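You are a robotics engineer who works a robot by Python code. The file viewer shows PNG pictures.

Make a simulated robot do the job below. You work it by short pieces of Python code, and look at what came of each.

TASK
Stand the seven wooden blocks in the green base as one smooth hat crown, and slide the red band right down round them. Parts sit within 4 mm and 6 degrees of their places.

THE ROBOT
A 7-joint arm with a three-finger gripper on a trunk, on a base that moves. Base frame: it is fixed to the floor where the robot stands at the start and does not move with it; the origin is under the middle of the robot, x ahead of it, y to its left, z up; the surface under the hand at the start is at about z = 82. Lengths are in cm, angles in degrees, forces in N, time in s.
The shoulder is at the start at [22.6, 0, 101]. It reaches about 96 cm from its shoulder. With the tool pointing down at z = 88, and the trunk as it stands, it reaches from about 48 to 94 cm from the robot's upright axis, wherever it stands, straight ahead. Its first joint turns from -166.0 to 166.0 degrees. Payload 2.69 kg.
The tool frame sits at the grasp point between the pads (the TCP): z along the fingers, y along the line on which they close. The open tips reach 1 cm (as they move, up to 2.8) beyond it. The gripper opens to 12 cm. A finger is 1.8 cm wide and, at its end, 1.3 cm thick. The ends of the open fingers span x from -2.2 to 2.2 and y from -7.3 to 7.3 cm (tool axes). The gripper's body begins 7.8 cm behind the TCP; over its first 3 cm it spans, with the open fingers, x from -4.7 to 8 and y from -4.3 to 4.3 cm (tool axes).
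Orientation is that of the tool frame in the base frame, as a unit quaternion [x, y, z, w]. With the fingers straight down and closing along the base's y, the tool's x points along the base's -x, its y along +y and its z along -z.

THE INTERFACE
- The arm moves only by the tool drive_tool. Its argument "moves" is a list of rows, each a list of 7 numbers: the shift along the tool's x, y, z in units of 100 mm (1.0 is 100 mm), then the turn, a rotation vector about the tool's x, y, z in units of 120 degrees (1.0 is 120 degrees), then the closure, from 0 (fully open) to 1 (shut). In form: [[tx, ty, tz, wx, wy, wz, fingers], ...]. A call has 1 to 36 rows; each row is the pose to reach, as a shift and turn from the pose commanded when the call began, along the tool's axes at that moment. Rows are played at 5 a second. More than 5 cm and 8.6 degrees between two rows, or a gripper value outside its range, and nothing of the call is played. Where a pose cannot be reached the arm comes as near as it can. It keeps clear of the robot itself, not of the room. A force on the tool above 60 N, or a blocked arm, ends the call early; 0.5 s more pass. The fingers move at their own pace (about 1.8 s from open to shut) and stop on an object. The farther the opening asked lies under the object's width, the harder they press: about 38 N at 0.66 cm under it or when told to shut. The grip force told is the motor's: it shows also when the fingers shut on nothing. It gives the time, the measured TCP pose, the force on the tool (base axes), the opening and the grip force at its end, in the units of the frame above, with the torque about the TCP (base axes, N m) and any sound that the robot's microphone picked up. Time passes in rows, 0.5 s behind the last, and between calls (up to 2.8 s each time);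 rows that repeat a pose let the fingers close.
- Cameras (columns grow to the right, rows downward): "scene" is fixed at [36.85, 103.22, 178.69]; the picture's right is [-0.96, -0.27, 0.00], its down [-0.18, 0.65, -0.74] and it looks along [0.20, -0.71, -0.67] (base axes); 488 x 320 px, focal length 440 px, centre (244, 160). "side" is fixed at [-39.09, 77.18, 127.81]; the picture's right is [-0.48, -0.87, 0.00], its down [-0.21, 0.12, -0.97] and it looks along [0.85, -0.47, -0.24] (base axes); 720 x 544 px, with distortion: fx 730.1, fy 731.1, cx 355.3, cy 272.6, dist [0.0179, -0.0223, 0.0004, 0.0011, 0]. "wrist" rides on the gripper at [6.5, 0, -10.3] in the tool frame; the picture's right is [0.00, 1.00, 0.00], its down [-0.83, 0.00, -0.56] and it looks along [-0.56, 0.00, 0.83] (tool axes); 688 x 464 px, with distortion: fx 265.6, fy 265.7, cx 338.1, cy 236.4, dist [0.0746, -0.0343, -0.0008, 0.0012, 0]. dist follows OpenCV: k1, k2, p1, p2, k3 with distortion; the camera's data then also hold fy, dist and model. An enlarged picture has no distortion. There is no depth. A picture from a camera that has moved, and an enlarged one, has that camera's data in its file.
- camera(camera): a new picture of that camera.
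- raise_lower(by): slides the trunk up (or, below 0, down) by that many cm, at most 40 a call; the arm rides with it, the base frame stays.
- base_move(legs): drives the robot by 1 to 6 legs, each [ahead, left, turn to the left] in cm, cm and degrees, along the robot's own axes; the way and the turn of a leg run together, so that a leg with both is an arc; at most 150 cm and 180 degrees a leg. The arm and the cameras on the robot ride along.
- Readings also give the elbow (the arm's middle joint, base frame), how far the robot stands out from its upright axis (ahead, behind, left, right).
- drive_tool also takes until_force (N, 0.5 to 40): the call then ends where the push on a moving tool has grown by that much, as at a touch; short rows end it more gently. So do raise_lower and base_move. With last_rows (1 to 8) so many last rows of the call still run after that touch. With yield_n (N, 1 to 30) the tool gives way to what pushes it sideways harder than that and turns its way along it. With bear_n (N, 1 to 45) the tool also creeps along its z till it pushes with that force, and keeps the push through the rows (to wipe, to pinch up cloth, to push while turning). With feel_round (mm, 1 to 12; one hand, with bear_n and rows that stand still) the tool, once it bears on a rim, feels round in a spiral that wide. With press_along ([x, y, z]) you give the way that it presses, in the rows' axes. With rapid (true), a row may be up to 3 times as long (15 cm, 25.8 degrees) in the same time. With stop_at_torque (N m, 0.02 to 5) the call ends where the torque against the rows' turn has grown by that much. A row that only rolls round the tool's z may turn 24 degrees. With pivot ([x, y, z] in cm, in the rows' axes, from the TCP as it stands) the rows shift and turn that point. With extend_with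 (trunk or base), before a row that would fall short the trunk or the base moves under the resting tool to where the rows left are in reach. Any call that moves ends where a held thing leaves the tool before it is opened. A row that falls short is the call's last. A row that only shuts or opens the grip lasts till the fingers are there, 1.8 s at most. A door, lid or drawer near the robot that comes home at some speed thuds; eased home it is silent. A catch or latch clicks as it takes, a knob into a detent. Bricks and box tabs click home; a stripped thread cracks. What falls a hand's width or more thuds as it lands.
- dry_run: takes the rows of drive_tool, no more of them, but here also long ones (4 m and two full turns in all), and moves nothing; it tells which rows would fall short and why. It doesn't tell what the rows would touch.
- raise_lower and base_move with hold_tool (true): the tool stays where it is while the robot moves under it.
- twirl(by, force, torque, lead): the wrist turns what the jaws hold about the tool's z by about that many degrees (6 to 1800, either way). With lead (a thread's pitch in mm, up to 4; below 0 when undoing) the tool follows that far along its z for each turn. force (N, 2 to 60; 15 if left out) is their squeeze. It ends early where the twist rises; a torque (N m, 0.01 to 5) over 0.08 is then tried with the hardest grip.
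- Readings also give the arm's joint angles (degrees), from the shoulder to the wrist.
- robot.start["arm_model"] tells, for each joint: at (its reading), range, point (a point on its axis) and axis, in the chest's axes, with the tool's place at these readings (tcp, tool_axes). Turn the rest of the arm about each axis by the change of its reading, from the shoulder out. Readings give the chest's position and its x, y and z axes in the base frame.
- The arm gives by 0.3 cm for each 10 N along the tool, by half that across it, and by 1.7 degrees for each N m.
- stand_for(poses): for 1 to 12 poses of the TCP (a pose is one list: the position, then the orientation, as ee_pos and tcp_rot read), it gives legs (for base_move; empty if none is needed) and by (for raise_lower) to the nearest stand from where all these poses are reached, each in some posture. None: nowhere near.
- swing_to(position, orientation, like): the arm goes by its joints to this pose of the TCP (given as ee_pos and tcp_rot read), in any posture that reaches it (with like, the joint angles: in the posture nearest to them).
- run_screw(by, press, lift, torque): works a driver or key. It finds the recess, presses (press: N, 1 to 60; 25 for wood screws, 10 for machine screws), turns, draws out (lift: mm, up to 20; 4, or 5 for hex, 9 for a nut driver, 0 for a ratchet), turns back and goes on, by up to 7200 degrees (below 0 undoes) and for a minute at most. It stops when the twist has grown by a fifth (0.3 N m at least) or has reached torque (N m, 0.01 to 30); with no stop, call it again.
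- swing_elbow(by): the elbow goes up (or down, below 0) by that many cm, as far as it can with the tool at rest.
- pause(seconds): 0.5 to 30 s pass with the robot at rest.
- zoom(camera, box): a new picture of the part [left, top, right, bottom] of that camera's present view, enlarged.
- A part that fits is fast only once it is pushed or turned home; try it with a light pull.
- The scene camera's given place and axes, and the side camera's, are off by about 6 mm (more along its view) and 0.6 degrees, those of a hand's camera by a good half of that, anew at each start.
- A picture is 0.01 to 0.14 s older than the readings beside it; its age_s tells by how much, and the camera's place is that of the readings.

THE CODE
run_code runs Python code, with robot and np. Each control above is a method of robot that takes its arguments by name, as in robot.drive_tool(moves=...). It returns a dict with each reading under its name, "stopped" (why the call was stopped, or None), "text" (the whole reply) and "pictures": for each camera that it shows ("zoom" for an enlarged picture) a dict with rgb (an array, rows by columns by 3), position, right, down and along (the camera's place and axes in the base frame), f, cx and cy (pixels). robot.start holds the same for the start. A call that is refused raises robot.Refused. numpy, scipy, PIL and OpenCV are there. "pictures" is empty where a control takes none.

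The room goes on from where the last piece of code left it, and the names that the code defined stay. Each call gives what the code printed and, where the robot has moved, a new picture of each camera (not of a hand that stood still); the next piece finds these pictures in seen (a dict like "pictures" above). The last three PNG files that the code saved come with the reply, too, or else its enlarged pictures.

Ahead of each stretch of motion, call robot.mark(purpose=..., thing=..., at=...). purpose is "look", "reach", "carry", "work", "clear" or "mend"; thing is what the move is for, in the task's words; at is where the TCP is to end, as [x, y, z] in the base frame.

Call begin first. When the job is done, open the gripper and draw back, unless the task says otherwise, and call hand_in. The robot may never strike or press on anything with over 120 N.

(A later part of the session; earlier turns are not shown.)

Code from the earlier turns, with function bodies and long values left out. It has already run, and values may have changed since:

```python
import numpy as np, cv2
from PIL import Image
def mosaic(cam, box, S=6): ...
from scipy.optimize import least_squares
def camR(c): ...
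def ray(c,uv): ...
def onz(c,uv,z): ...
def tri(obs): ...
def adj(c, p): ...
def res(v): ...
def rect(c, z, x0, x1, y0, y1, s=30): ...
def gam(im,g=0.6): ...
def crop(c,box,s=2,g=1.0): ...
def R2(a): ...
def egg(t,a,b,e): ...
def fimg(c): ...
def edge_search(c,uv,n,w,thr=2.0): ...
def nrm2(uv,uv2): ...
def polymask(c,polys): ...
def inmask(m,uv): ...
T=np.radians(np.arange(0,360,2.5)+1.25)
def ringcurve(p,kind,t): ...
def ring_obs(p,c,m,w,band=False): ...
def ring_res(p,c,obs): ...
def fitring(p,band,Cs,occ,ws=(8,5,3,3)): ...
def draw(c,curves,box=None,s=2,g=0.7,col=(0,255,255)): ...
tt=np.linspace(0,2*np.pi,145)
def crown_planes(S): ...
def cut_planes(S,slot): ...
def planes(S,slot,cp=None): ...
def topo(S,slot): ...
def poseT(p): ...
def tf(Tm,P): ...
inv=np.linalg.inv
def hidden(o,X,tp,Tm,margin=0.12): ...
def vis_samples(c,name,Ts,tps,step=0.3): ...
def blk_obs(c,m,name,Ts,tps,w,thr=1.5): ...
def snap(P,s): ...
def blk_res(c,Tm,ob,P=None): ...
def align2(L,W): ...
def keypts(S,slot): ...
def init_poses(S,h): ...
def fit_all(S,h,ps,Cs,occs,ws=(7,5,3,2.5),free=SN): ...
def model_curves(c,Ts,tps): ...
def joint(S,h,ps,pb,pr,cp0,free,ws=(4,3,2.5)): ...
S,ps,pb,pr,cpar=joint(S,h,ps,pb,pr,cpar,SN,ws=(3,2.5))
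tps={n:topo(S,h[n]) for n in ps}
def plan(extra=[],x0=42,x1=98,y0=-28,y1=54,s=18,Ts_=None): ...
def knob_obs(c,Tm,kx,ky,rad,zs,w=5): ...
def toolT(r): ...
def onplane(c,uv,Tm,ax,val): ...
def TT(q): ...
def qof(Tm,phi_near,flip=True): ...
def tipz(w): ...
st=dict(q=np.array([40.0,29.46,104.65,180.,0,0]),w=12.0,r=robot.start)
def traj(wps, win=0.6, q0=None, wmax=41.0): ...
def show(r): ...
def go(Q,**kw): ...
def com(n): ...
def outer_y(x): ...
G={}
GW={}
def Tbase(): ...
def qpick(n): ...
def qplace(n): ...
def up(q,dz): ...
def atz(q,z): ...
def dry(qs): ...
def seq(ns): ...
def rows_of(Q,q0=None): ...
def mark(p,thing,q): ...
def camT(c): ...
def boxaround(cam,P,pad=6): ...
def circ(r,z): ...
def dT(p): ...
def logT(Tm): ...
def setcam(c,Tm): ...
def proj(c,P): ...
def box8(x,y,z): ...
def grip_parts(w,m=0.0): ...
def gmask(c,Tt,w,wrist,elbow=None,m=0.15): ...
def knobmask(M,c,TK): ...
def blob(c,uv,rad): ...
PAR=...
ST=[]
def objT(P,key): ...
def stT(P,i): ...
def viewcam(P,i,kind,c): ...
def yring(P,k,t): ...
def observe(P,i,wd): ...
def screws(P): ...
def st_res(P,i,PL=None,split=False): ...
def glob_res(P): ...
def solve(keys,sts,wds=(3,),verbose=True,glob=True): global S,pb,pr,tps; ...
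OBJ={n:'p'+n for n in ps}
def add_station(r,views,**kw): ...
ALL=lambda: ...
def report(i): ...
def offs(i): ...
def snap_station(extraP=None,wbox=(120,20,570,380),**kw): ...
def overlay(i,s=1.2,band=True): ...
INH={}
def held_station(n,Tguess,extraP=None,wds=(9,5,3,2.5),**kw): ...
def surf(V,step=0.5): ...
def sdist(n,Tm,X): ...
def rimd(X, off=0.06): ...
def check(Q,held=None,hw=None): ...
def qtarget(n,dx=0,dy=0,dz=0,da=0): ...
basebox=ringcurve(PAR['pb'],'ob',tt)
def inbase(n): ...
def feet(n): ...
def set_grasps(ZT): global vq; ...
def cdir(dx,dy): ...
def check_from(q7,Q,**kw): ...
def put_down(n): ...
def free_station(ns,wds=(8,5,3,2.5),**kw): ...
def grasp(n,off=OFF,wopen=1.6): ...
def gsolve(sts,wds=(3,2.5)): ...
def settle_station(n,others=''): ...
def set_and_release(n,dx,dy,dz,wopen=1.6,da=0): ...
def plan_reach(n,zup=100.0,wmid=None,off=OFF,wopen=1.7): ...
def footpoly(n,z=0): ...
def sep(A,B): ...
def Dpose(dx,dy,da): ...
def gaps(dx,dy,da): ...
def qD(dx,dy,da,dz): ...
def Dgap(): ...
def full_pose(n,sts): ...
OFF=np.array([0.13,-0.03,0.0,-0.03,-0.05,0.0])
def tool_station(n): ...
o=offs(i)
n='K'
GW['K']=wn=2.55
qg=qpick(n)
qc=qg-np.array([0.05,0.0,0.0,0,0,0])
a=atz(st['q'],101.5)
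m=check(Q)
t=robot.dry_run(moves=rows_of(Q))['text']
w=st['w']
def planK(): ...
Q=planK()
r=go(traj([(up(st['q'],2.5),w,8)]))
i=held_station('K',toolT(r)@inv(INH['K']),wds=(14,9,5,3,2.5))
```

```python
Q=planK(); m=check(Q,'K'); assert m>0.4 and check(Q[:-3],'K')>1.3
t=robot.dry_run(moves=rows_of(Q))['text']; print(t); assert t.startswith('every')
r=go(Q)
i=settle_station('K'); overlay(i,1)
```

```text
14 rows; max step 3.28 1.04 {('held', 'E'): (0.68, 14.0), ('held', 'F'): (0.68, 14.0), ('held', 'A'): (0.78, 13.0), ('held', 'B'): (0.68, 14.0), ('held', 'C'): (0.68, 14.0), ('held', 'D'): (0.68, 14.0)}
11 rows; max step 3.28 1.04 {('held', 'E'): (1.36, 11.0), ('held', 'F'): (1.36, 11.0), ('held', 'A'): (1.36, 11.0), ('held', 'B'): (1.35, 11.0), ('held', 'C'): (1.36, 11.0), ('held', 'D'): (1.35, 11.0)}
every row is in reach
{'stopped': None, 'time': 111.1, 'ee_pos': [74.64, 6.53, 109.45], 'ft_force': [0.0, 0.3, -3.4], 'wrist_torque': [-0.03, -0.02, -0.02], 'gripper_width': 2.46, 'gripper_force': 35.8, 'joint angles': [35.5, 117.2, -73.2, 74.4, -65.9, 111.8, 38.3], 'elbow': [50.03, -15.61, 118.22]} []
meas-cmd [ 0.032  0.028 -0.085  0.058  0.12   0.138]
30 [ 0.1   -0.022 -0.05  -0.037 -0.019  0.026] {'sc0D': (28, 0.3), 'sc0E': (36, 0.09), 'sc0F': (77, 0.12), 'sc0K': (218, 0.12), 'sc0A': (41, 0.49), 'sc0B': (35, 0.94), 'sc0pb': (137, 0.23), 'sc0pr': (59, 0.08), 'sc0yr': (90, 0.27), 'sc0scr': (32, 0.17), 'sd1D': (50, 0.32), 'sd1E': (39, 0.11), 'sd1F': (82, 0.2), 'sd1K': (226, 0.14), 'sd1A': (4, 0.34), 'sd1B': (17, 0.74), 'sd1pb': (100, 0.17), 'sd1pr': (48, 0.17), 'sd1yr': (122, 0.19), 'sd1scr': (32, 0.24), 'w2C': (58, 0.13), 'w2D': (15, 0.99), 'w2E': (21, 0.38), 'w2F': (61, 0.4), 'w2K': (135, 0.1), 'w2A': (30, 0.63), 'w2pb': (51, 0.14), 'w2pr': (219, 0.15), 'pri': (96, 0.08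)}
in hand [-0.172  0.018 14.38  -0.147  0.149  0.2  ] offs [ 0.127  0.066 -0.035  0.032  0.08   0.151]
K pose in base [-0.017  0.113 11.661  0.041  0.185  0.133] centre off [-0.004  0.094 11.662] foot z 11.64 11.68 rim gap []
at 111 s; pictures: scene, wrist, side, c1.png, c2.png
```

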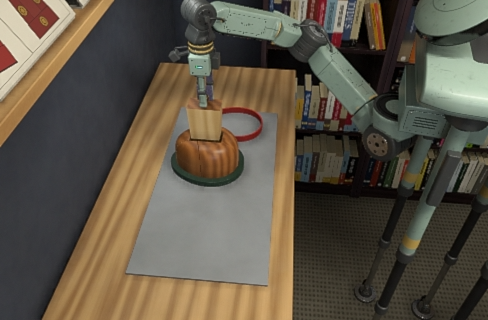

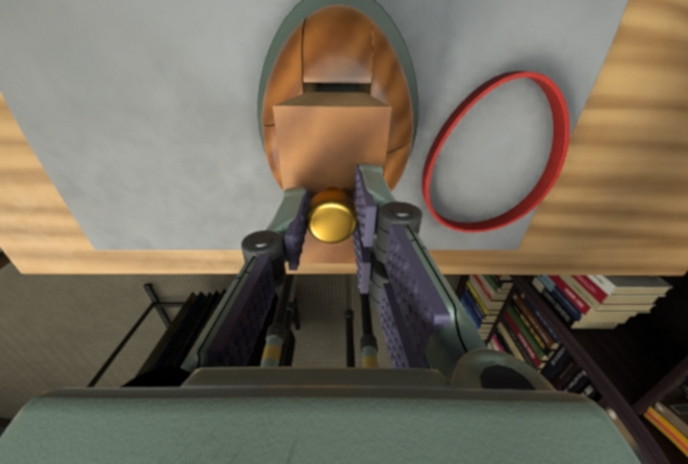

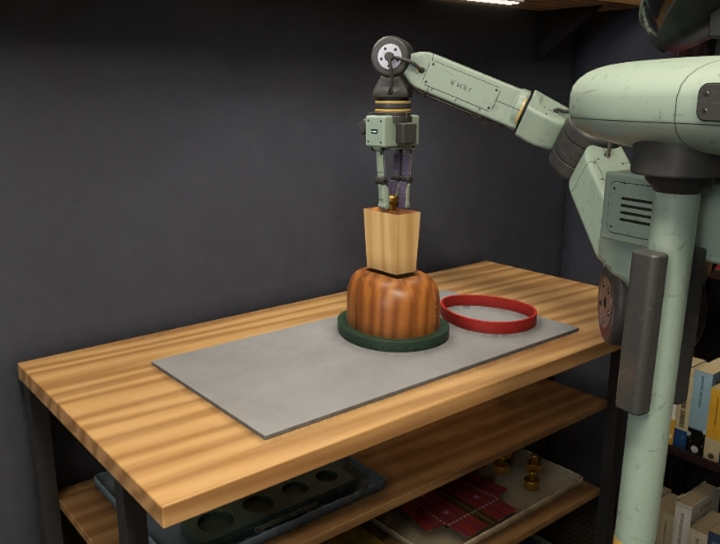

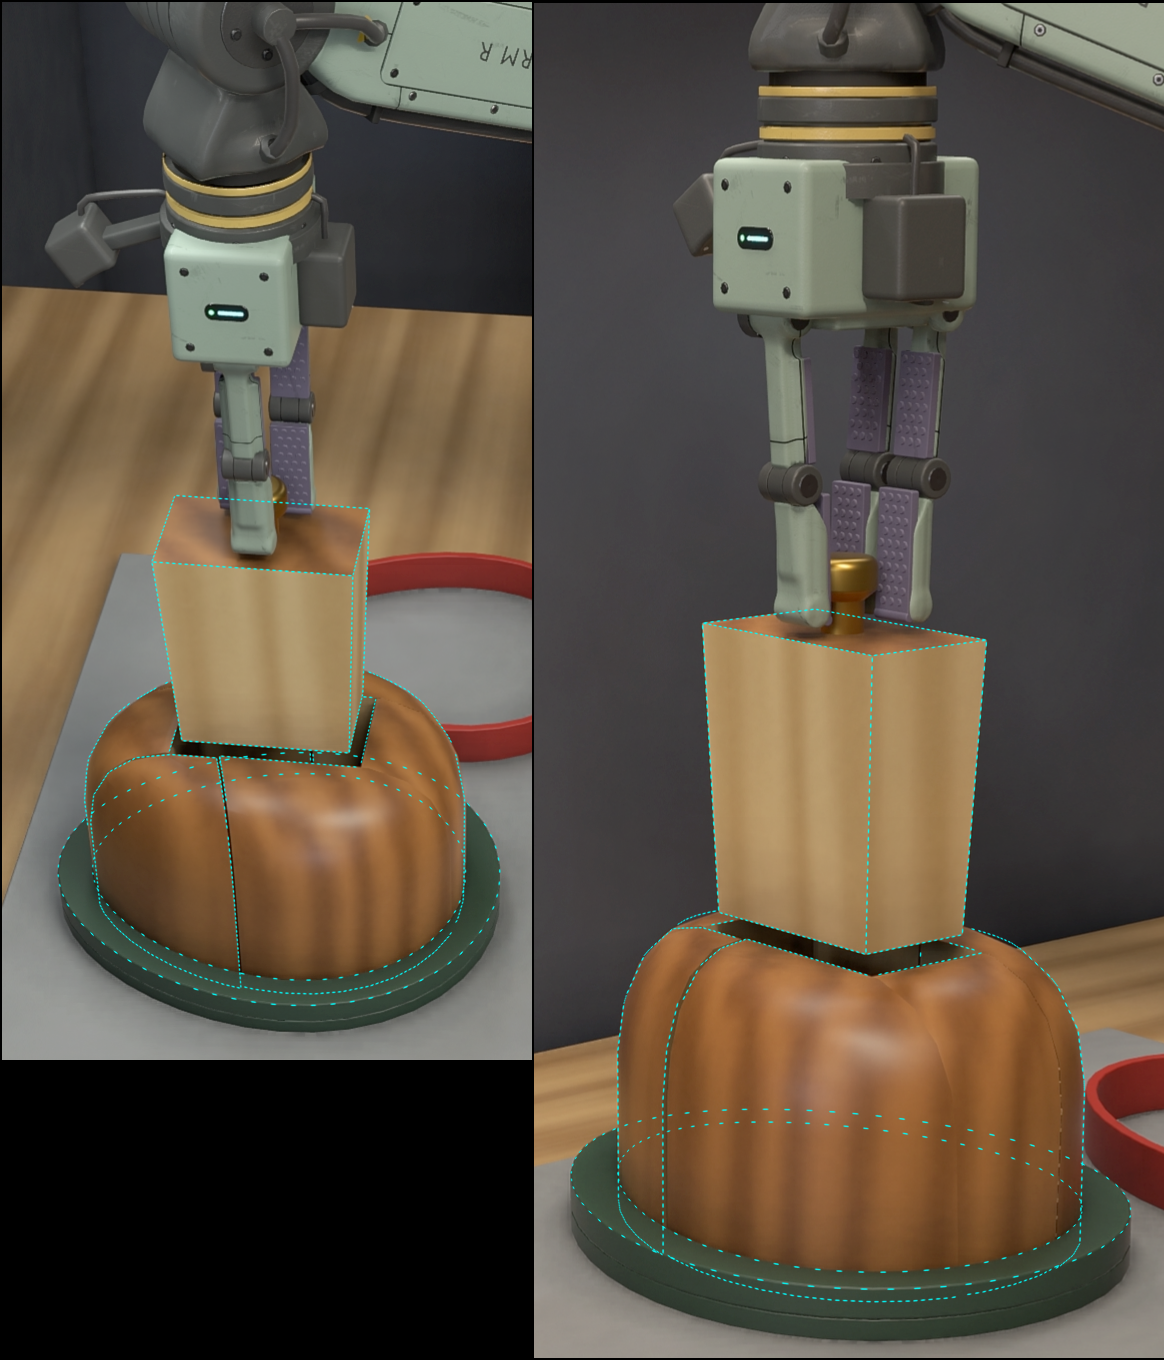

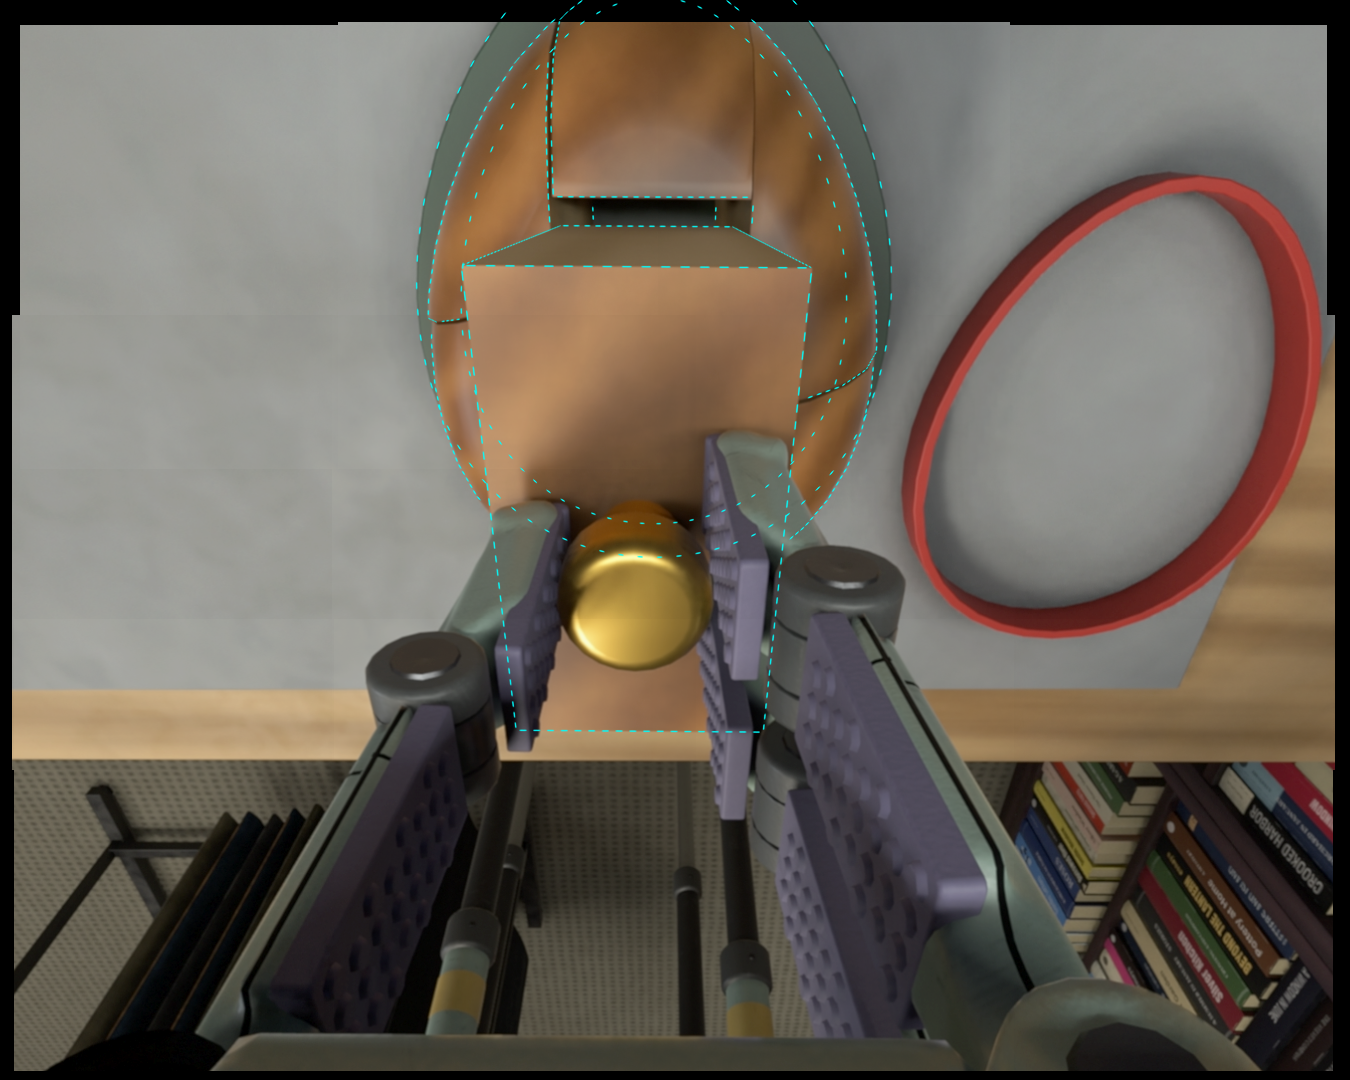

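```python
o=0.8*offs(i)+0.2*OFF
Q=traj([(qtarget('K',0,-0.05,2.0)-o,w,6)],win=0.5); check(Q,'K')
r=go(Q)
i=tool_station('K')
o=offs(i); o[3:]*=0.7
Q=traj([(qtarget('K',0,-0.04,1.2)-o,w,2),(qtarget('K',0,-0.04,-0.08)-o,w,1.5)],win=0.3)
r=go(Q,until_force=12)
i=tool_station('K'); overlay(i,1)
```

```text
11 rows; max step 1.15 0.0 {('held', 'C'): (0.07, 11.0), ('held', 'D'): (0.02, 11.0), ('held', 'E'): (0.08, 11.0), ('held', 'F'): (0.25, 11.0), ('held', 'A'): (0.29, 11.0), ('held', 'B'): (0.02, 11.0), ('grip', 'C'): (2.48, 11.0), ('grip', 'D'): (2.49, 11.0), ('grip', 'E'): (2.49, 11.0), ('grip', 'F'): (2.49, 11.0)}
{'stopped': None, 'time': 113.6, 'ee_pos': [74.65, 6.5, 100.02], 'ft_force': [-0.2, 2.2, -2.8], 'wrist_torque': [0.14, -0.04, 0.0], 'gripper_width': 2.46, 'gripper_force': 35.6, 'joint angles': [39.9, 110.0, -77.0, 86.8, -69.8, 103.2, 42.2], 'elbow': [50.29, -18.87, 114.35]} []
meas-cmd [0.039 0.096 0.153 0.087 0.264 0.156]
31 [ 0.061  0.193  0.054 -0.042  0.019  0.043] {'sc0D': (23, 0.53), 'sc0E': (36, 0.09), 'sc0F': (79, 0.12), 'sc0K': (98, 0.12), 'sc0A': (37, 0.52), 'sc0B': (30, 1.48), 'sc0pb': (137, 0.22), 'sc0pr': (73, 0.09), 'sc0yr': (90, 0.32), 'sc0scr': (32, 0.19), 'sd1D': (41, 0.46), 'sd1E': (37, 0.42), 'sd1F': (80, 0.19), 'sd1K': (91, 0.08), 'sd1B': (17, 0.83), 'sd1pb': (100, 0.17), 'sd1pr': (48, 0.17), 'sd1yr': (122, 0.16), 'sd1scr': (32, 0.05), 'w2C': (40, 0.47), 'w2E': (23, 0.91), 'w2F': (45, 0.39), 'w2K': (66, 0.13), 'w2A': (27, 0.68), 'w2B': (12, 0.11), 'w2pb': (24, 0.13), 'w2pr': (133, 0.15), 'pri': (96, 0.15)}
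K pose in base [-0.013 -0.136  2.126  0.023  0.17  -0.019] centre off [-0.015 -0.154  2.126] foot z 2.12 2.13 rim gap []
offs [ 0.131 -0.084  0.098  0.043  0.225  0.13 ]
{'stopped': None, 'time': 115.7, 'ee_pos': [74.68, 6.48, 97.73], 'ft_force': [-2.2, -0.6, 4.5], 'wrist_torque': [0.04, 0.03, 0.0], 'gripper_width': 2.46, 'gripper_force': 34.8, 'joint angles': [40.3, 108.6, -78.4, 88.9, -71.0, 101.4, 43.0], 'elbow': [50.9, -19.27, 113.32]} []
meas-cmd [ 0.074 -0.065  0.07   0.098  0.025  0.097]
32 [-0.021  0.07  -0.099  0.105  0.051  0.016] {'sc0C': (12, 0.87), 'sc0D': (33, 0.39), 'sc0E': (11, 0.06), 'sc0F': (73, 0.1), 'sc0K': (17, 0.03), 'sc0A': (48, 0.58), 'sc0B': (17, 1.46), 'sc0pb': (137, 0.21), 'sc0pr': (73, 0.08), 'sc0yr': (90, 0.28), 'sc0scr': (32, 0.17), 'sd1D': (50, 0.61), 'sd1E': (14, 0.51), 'sd1F': (80, 0.23), 'sd1K': (9, 0.62), 'sd1A': (9, 0.82), 'sd1pb': (100, 0.19), 'sd1pr': (48, 0.16), 'sd1yr': (123, 0.14), 'sd1scr': (32, 0.1), 'w2C': (37, 0.14), 'w2E': (22, 0.52), 'w2F': (52, 0.35), 'w2K': (27, 0.13), 'w2A': (25, 0.89), 'w2B': (13, 0.45), 'w2pb': (17, 0.21), 'w2pr': (121, 0.15), 'pri': (96, 0.13)}
K pose in base [-0.068 -0.088 -0.009  0.051 -0.025 -0.023] centre off [-0.07  -0.085 -0.01 ] foot z -0.01 -0.01 rim gap []
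offs [ 0.065 -0.137  0.168  0.081  0.137  0.065]
at 116 s; pictures: scene, wrist, side, c1.png, c2.png
```

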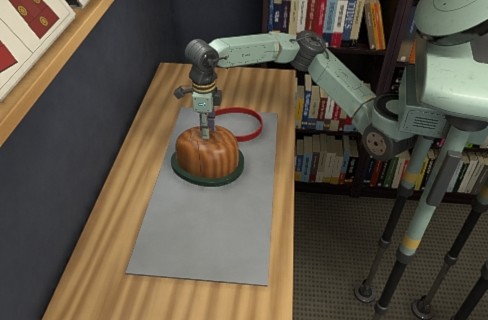

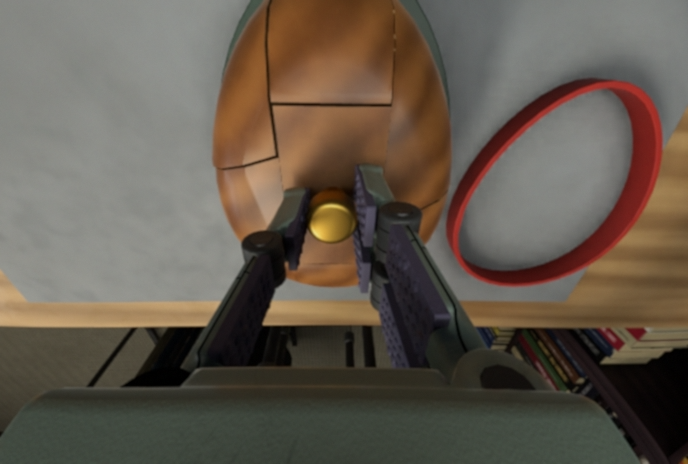

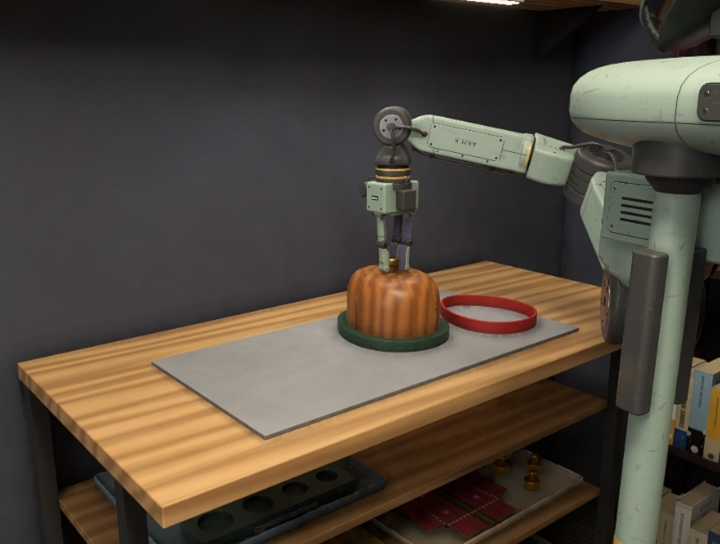

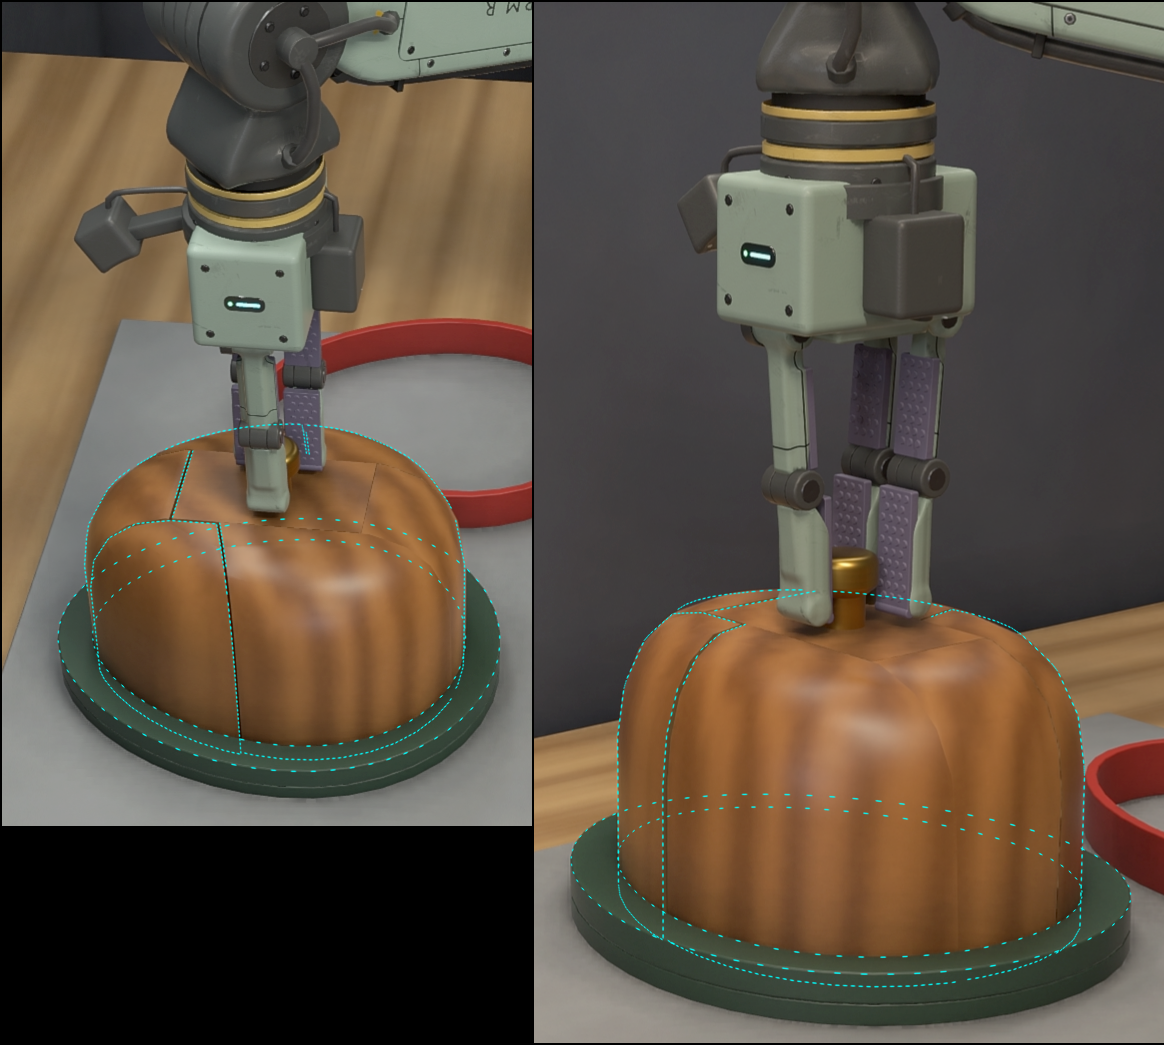

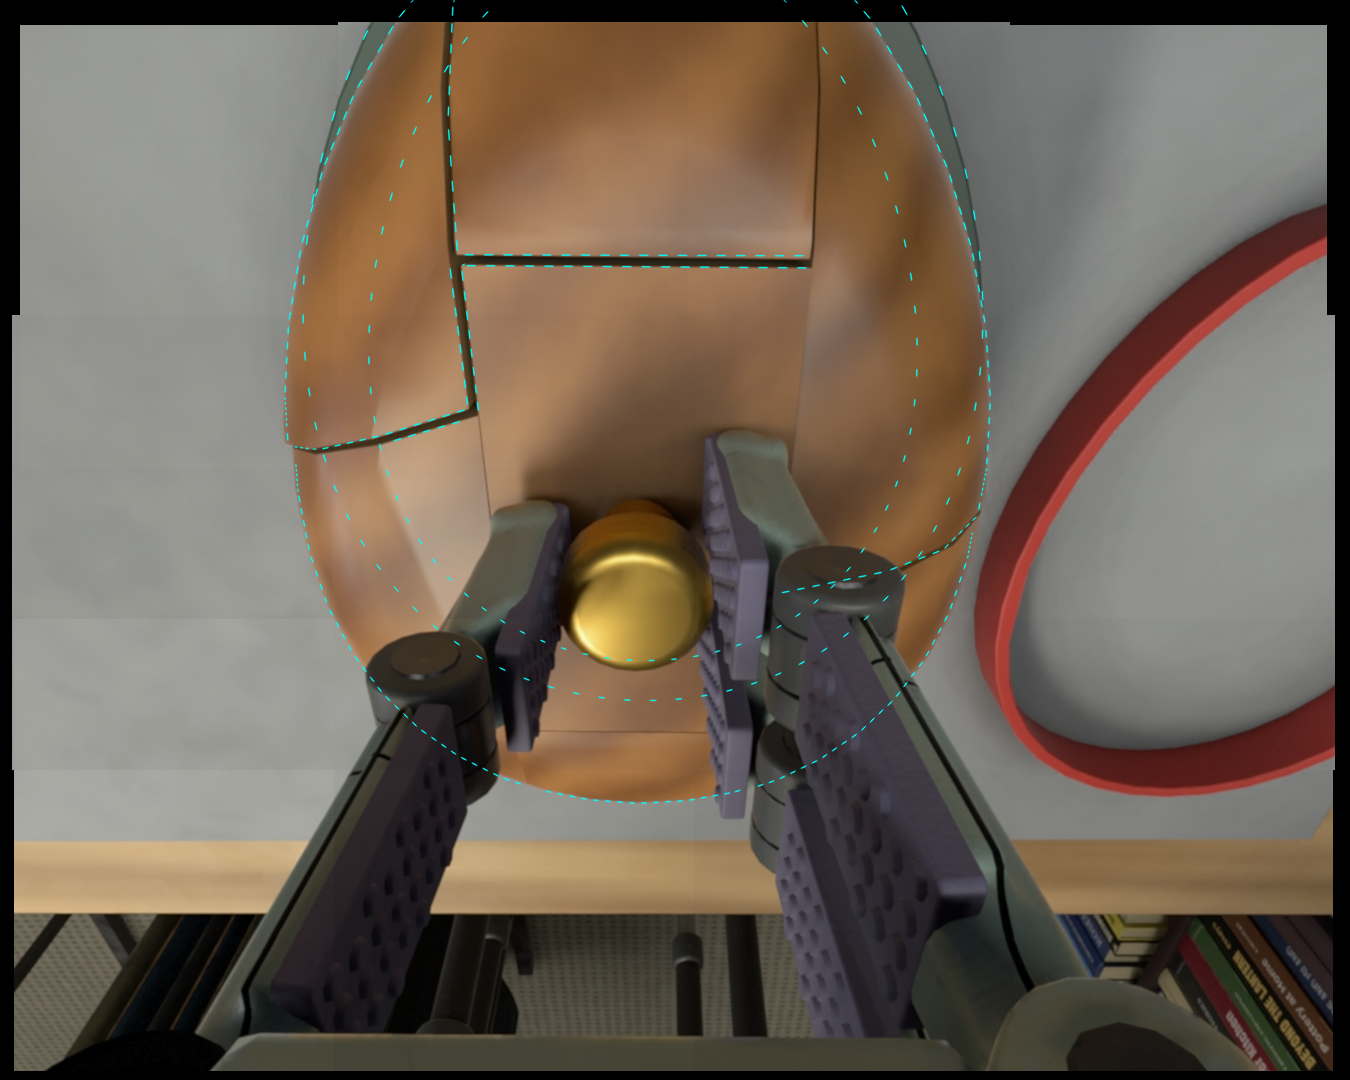

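```python
qs=st['q'].copy()
mark('clear','K',up(qs,4))
r=go(np.array([np.r_[qs,2.4],np.r_[qs,3.4],np.r_[qs,4.3]])); put_down('K')
pr=PAR['pr']; BH=pr[11]-pr[9]
Tband0=poseT([pr[0],pr[1],pr[9],pr[2]])
tb=np.radians(-97.5); mid=lambda t:(egg(np.array([t]),*pr[3:6])+egg(np.array([t]),*pr[6:9]))[0]/2
pg=mid(tb); tg=mid(tb+0.01)-mid(tb-0.01); ang=np.degrees(np.arctan2(tg[1],tg[0]))
GB=np.array([pg[0],pg[1]+0.03,BH-1.3+tipz(0.45),ang,0,0]); print(GB,BH)
qg=qof(Tband0@TT(GB),10); qc=qg-np.array([0.12,-0.1,-0.03,0,0,0]); print(qg)
a=atz(qs,102.3); a[4:]=0
Q=traj([(a,4.3,10),(atz(qc,100.0)+[0,12,0,0,0,0],3.5,22),(up(qc,5),3,22),(qc,2.4,8)],win=0.5); m=check(Q); assert m>0.3
for k in range(3,12,3): check_from(Q[k-1],Q[k:k+3])
Q=np.vstack([Q]+[np.r_[qc,x] for x in (1.4,0.5,0,0,0)])
t=robot.dry_run(moves=rows_of(Q))['text']; print(t); assert t.startswith('every')
assert check_from(Q[2],Q[3:12])>1.0
mark('reach','red band',qg); r=go(Q)
```

```text
{'stopped': None, 'time': 117.3, 'ee_pos': [74.68, 6.49, 97.74], 'ft_force': [0.4, 0.2, 0.0], 'wrist_torque': [0.0, -0.02, 0.03], 'gripper_width': 4.28, 'gripper_force': 0.1, 'joint angles': [40.3, 108.6, -78.4, 88.9, -71.0, 101.4, 43.0], 'elbow': [50.9, -19.27, 113.32]} [('mean force', [-0.11, -0.39, -0.47])]
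meas-cmd [ 0.074 -0.055  0.08   0.098  0.025  0.097]
[-1.323 -8.272  3.81   0.414  0.     0.   ] 2.371299250058442
[ 72.949 -23.191  86.469  10.819   0.      0.   ]
16 rows; max step 4.22 0.36 {('grip', 'C'): (0.49, 0.5), ('grip', 'D'): (0.5, 0.5), ('grip', 'E'): (0.49, 0.5), ('grip', 'F'): (1.3, 1.5), ('grip', 'K'): (0.49, 0.5)}
3 rows; max step 4.22 0.36 {('grip', 'K'): (1.02, 0.5)}
3 rows; max step 4.21 0.35 {}
3 rows; max step 4.21 0.01 {}
every row is in reach
9 rows; max step 4.22 0.36 {('grip', 'K'): (1.02, 0.5)}
{'stopped': None, 'time': 123.0, 'ee_pos': [72.97, -23.0, 86.56], 'ft_force': [0.3, -0.4, 2.0], 'wrist_torque': [-0.02, 0.01, 0.09], 'gripper_width': 0.52, 'gripper_force': 36.9, 'joint angles': [69.9, 98.5, -85.2, 89.7, -81.6, 94.6, 9.5], 'elbow': [37.99, -32.35, 106.69]} [('mean force', [0.24, -0.26, 1.56])]
meas-cmd [ 0.141  0.091  0.061  0.078 -0.092 -0.239]
at 123 s; pictures: scene, wrist, side
```

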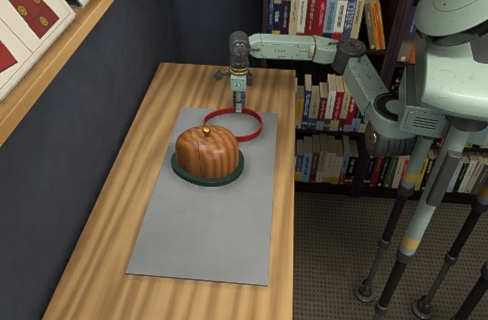

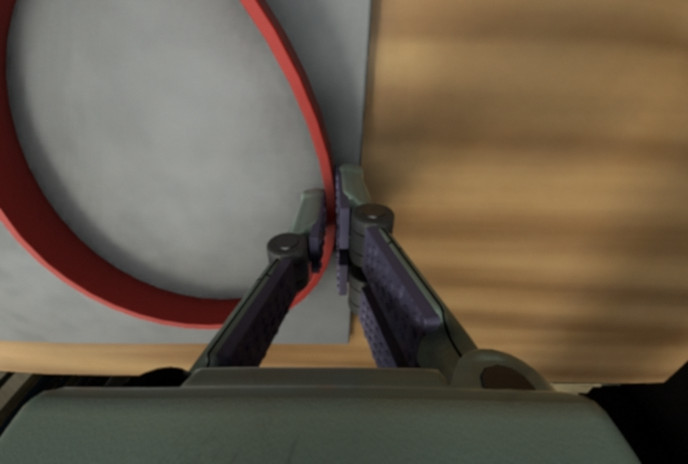

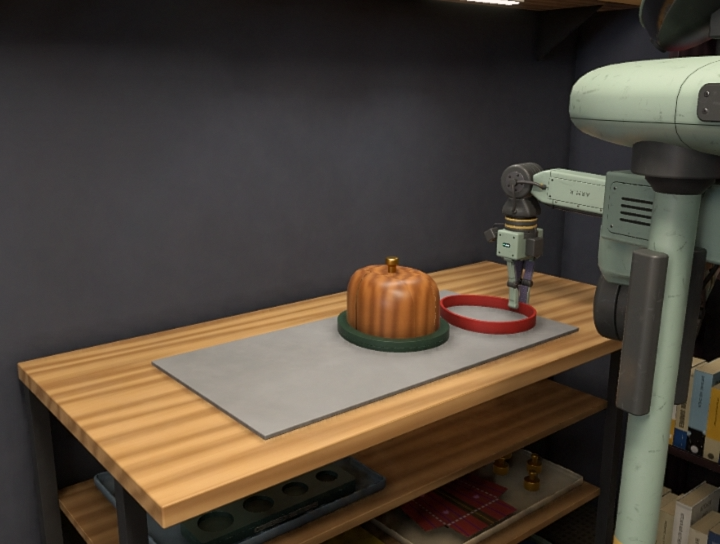

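```python
PR=PAR['pr'].copy()
def bcurve(kind,t):
    q=egg(t,*(PR[3:6] if kind[0]=='i' else PR[6:9])); return np.c_[q,np.full(len(t),BH if kind[1]=='t' else 0)]
def band_obs(Tb,c,M,w,Ts_):
    out=[]
    for kind in ('it','ot','ib','ob'):
        L=bcurve(kind,T); P=tf(Tb,L); P2=tf(Tb,bcurve(kind,T+0.01)); no=np.cross(P2-P,Tb[:3,2]); no/=np.linalg.norm(no,axis=1)[:,None]
        vd=c['position']-P; vd/=np.linalg.norm(vd,axis=1)[:,None]; fac=(no*vd).sum(1)
        vis={'it':fac>0.25,'ib':fac<-0.25,'ob':fac>0.15,'ot':fac<-0.1}[kind]&(((P-c['position'])@c['along'])>1)
        for n in Ts_: vis&=~hidden(c['position'],P,tps[n],Ts_[n],margin=-0.03)
        uv=proj(c,P); nn=nrm2(uv,proj(c,P2)); vis&=~inmask(M,uv)
        e,ok,g=edge_search(c,uv,nn,w,2); ok&=vis; out.append((L[ok],e[ok],nn[ok]))
    return [np.vstack(a) for a in zip(*out)]
BAND=dict(T=Tband0.copy())
def bandmask(Tb):
    def fn(M,c,P):
        red=(c['rgb'][...,0].astype(float)>2.3*c['rgb'][...,1])&(c['rgb'][...,2].astype(float)>0.72*c['rgb'][...,1])
        M|=cv2.dilate(red.astype(np.uint8),np.ones((9,9),np.uint8))
    return fn
def band_station(Tg,wds=(16,10,6,4,2.5),wbox=(0,0,460,380)):
    P=np.vstack([tf(Tg,bcurve('ob',tt))-[0,0,1],tf(Tg,bcurve('ot',tt))+[0,0,1],basebox,basebox+[0,0,13]])
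    i=snap_station(P,wbox=wbox,skip=('pr',),maskfn=bandmask(Tg)); solve(['t%d'%i],[i],(8,5,3,2.5),glob=False,verbose=False)
    band_fit(i,Tg,wds); return i
def band_fit(i,Tg,wds):
    s=ST[i]; Tt=stT(PAR,i); Ts_={n:objT(PAR,k) for n,k in s['obj'].items()}
    cams=[viewcam(PAR,i,k,c) for k,c in s['views']]; Ms=[knobmask(gmask(c,Tt,s['w'],k=='w',s['elbow']),c,Ts_['K']) for (k,_),c in zip(s['views'],cams)]
    p=qof(Tg,10,flip=False)
    for wd in wds:
        obs=[band_obs(poseT(p),c,M,wd,Ts_) for c,M in zip(cams,Ms)]
        f=lambda p:[((proj(c,tf(poseT(p),L))-e)*n).sum(1)*wt for c,(L,e,n),wt in zip(cams,obs,(1,1,0.5))]
        p=least_squares(lambda p:np.concatenate(f(p)),p,loss='soft_l1',f_scale=0.7).x
    BAND['T']=poseT(p); BAND['inh']=inv(BAND['T'])@Tt
    print('band res',[(len(x),np.median(np.abs(x)).round(2)) for x in f(p) if len(x)],'in base',qof(inv(Tbase())@BAND['T'],0,flip=False),'tool in band',qof(BAND['inh'],0),'offs',offs(i))
    ims=[]
    for c,(L,e,n) in zip(cams,obs):
        X=tf(BAND['T'],L); ims.append(draw(c,[np.array([x,x+[0.02,0,0]]) for x in X],s=1,g=0.8))
    Hh=max(a.shape[0] for a in ims[:2]); Image.fromarray(np.hstack([np.pad(a,((0,Hh-a.shape[0]),(0,0),(0,0))) for a in ims[:2]])[:,:1990]).save('c1.png'); Image.fromarray(ims[2]).save('c2.png')
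def qband(dx=0,dy=0,dz=0,da=0,rx=0,ry=0): return qof(Tbase()@poseT([dx,dy,dz,da,rx,ry])@BAND.get('inh',TT(GB)),10)
mark('carry','red band',qband(dz=9))
r=go(traj([(up(st['q'],5),0,8)]))
i=band_station(toolT(r)@inv(TT(GB)))
```

```text
{'stopped': None, 'time': 124.7, 'ee_pos': [72.89, -22.97, 91.39], 'ft_force': [-0.4, 0.4, -0.7], 'wrist_torque': [-0.04, -0.02, 0.0], 'gripper_width': 0.52, 'gripper_force': 37.4, 'joint angles': [69.5, 102.2, -82.0, 87.3, -78.1, 98.2, 8.7], 'elbow': [38.3, -31.71, 109.35]} []
meas-cmd [ 0.061  0.121 -0.109 -0.036 -0.093 -0.239]
band res [(225, np.float64(0.14)), (225, np.float64(0.16)), (67, np.float64(0.17))] in base [ -5.723 -20.646   4.133   0.61   -0.146   0.041] tool in band [-1.234 -8.295  3.86   0.719  0.067 -0.267] offs [ 0.071 -0.078 -0.027 -0.007 -0.038 -0.235]
at 125 s; pictures: scene, wrist, side, c1.png, c2.png
```

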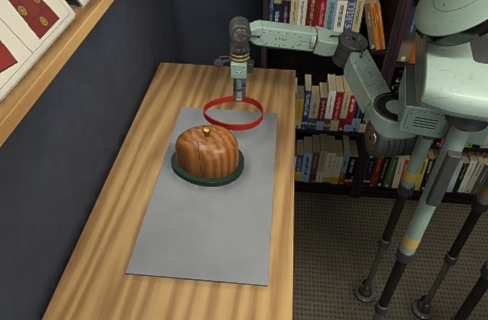

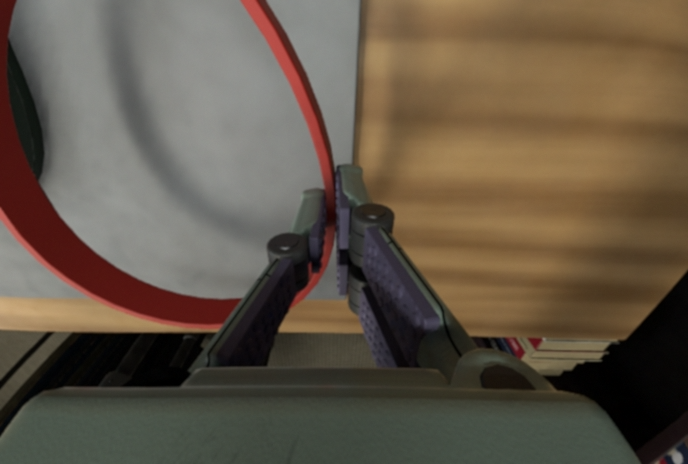

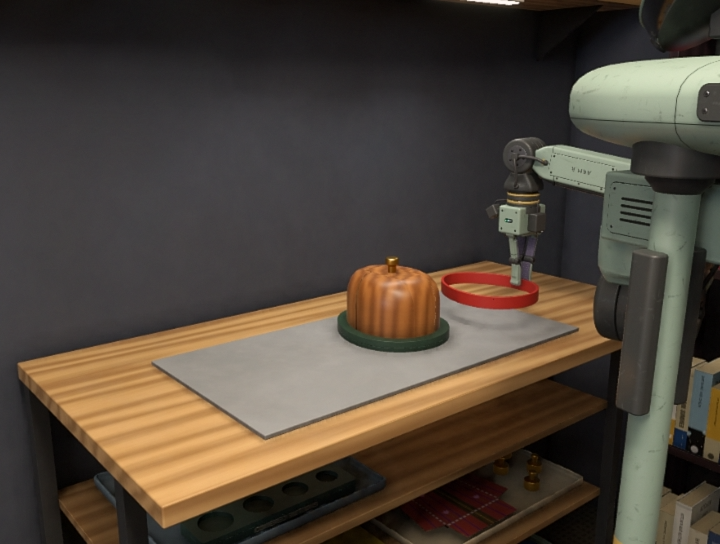

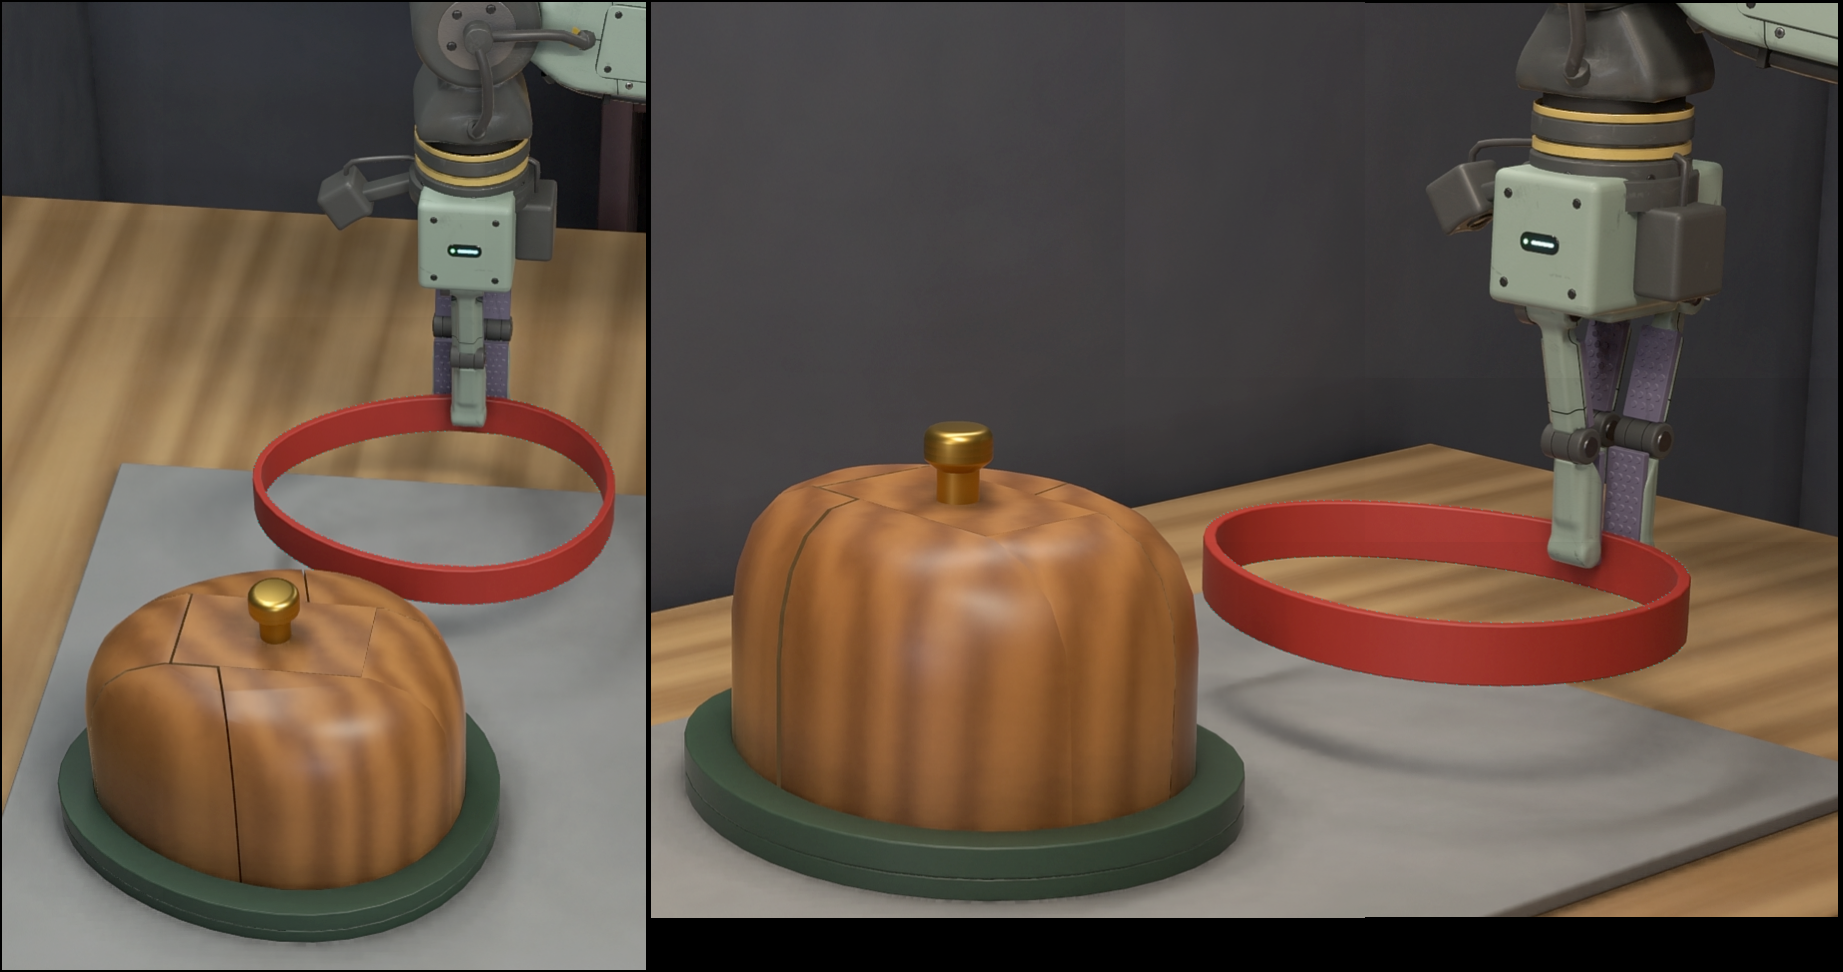

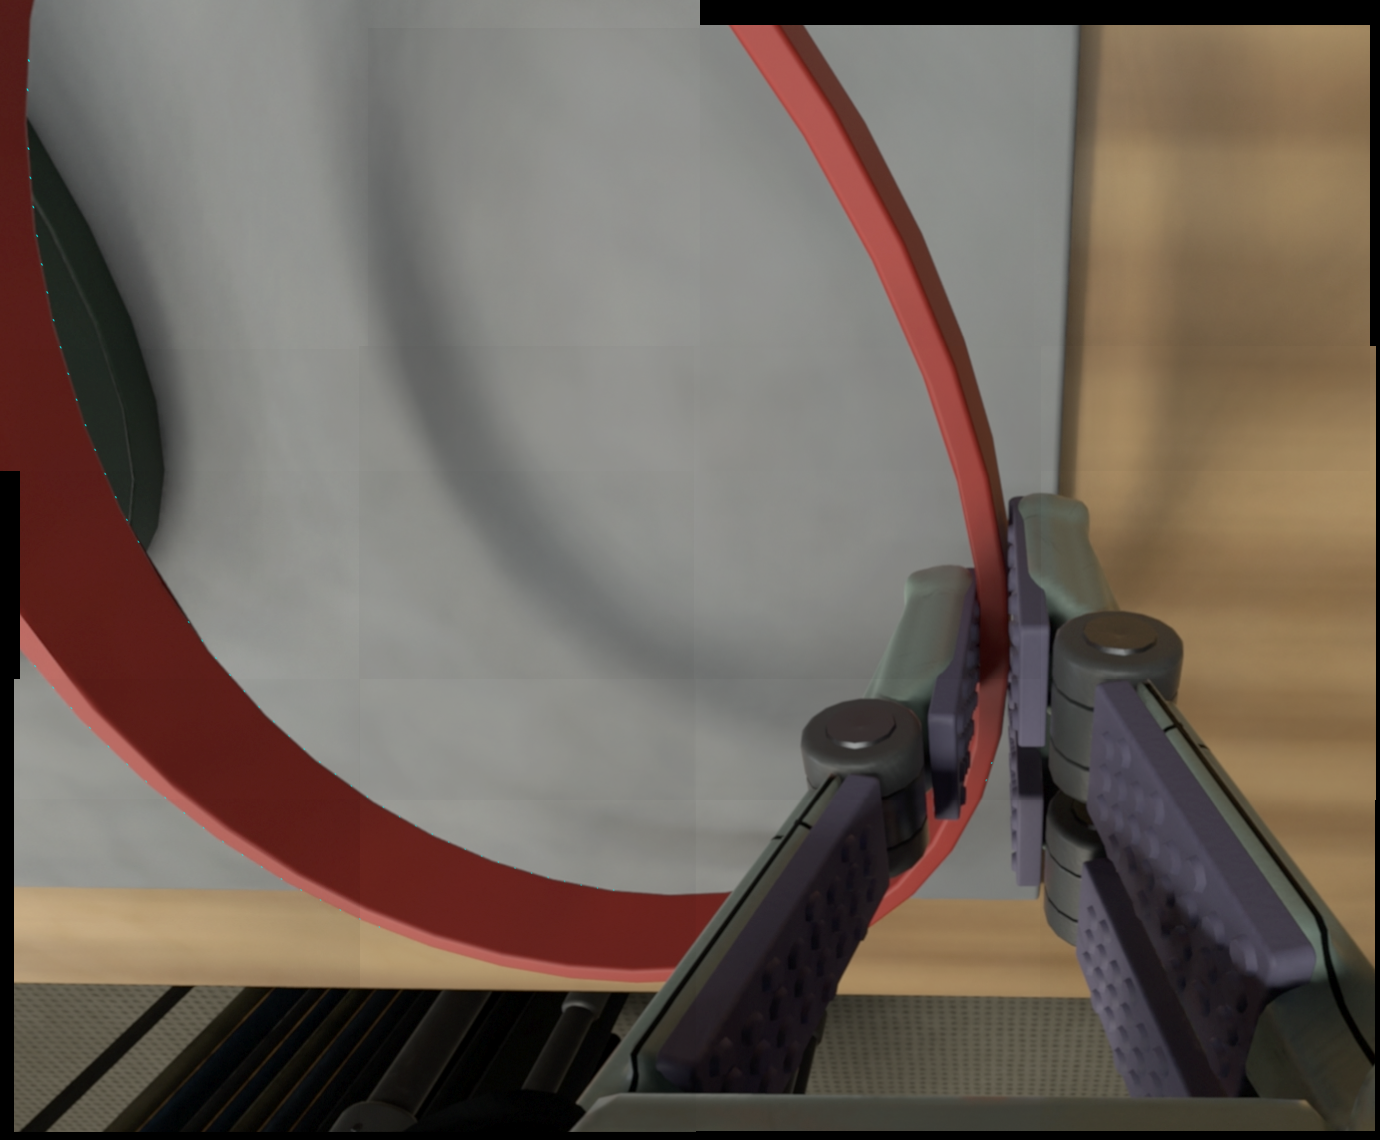

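```python
OFF=np.array([0.11,-0.05,0.0,0,0,0])
def check_band(Q):
    Qs=np.vstack([np.r_[st['q'],st['w']],Q]); L=np.vstack([bcurve(k,T[::2]) for k in('ib','ob','it')]); out=[]
    for q in Qs[1:]:
        X=tf(TT(q[:6])@inv(BAND['inh']),L); d=min(sdist(n,objT(PAR,OBJ[n]),X).min() for n in OBJ)
        Lk=tf(inv(objT(PAR,OBJ['K'])),X); out.append(min(d,np.maximum(np.hypot(Lk[:,0]+0.2,Lk[:,1])-1.3,Lk[:,2]-13.8).min()))
    print('band clearance',np.round(out,2)); return np.array(out)
q0=st['q'].copy(); c=qband(dz=15.8)-OFF; d=qband(0,-0.03,10.2)-OFF
Q=traj([(atz(q0,c[2])+[0.6,2.5,0,0,0,0],0,16),(c,0,17),(d,0,6)],win=0.6); check(Q); cb_=check_band(Q); assert cb_.min()>0.7
t=robot.dry_run(moves=rows_of(Q))['text']; print(t); assert t.startswith('every')
r=go(Q)
i=band_station(toolT(r)@inv(BAND['inh']))
```

```text
17 rows; max step 3.38 0.11 {('grip', 'C'): (1.08, 17.0), ('grip', 'D'): (1.13, 17.0)}
band clearance [4.35 4.05 3.85 4.14 4.56 4.42 3.15 1.98 1.99 3.73 4.18 3.33 2.47 1.97 1.46 1.25 1.11]
every row is in reach
{'stopped': None, 'time': 128.4, 'ee_pos': [74.94, -1.84, 97.51], 'ft_force': [-1.2, -0.3, 0.2], 'wrist_torque': [-0.08, 0.03, 0.03], 'gripper_width': 0.52, 'gripper_force': 37.0, 'joint angles': [50.2, 110.5, -80.6, 89.5, -69.1, 98.9, 32.5], 'elbow': [46.7, -23.14, 114.2]} []
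meas-cmd [-0.008  0.014 -0.008  0.01   0.004  0.263]
band res [(233, np.float64(0.16)), (202, np.float64(0.28)), (70, np.float64(0.21))] in base [-0.048 -0.068 10.159  0.011 -0.049  0.193] tool in band [-1.253 -8.3    3.839  0.637  0.254 -0.239] offs [ 0.065 -0.098 -0.05  -0.071  0.099  0.241]
at 128 s; pictures: scene, wrist, side, c1.png, c2.png
```

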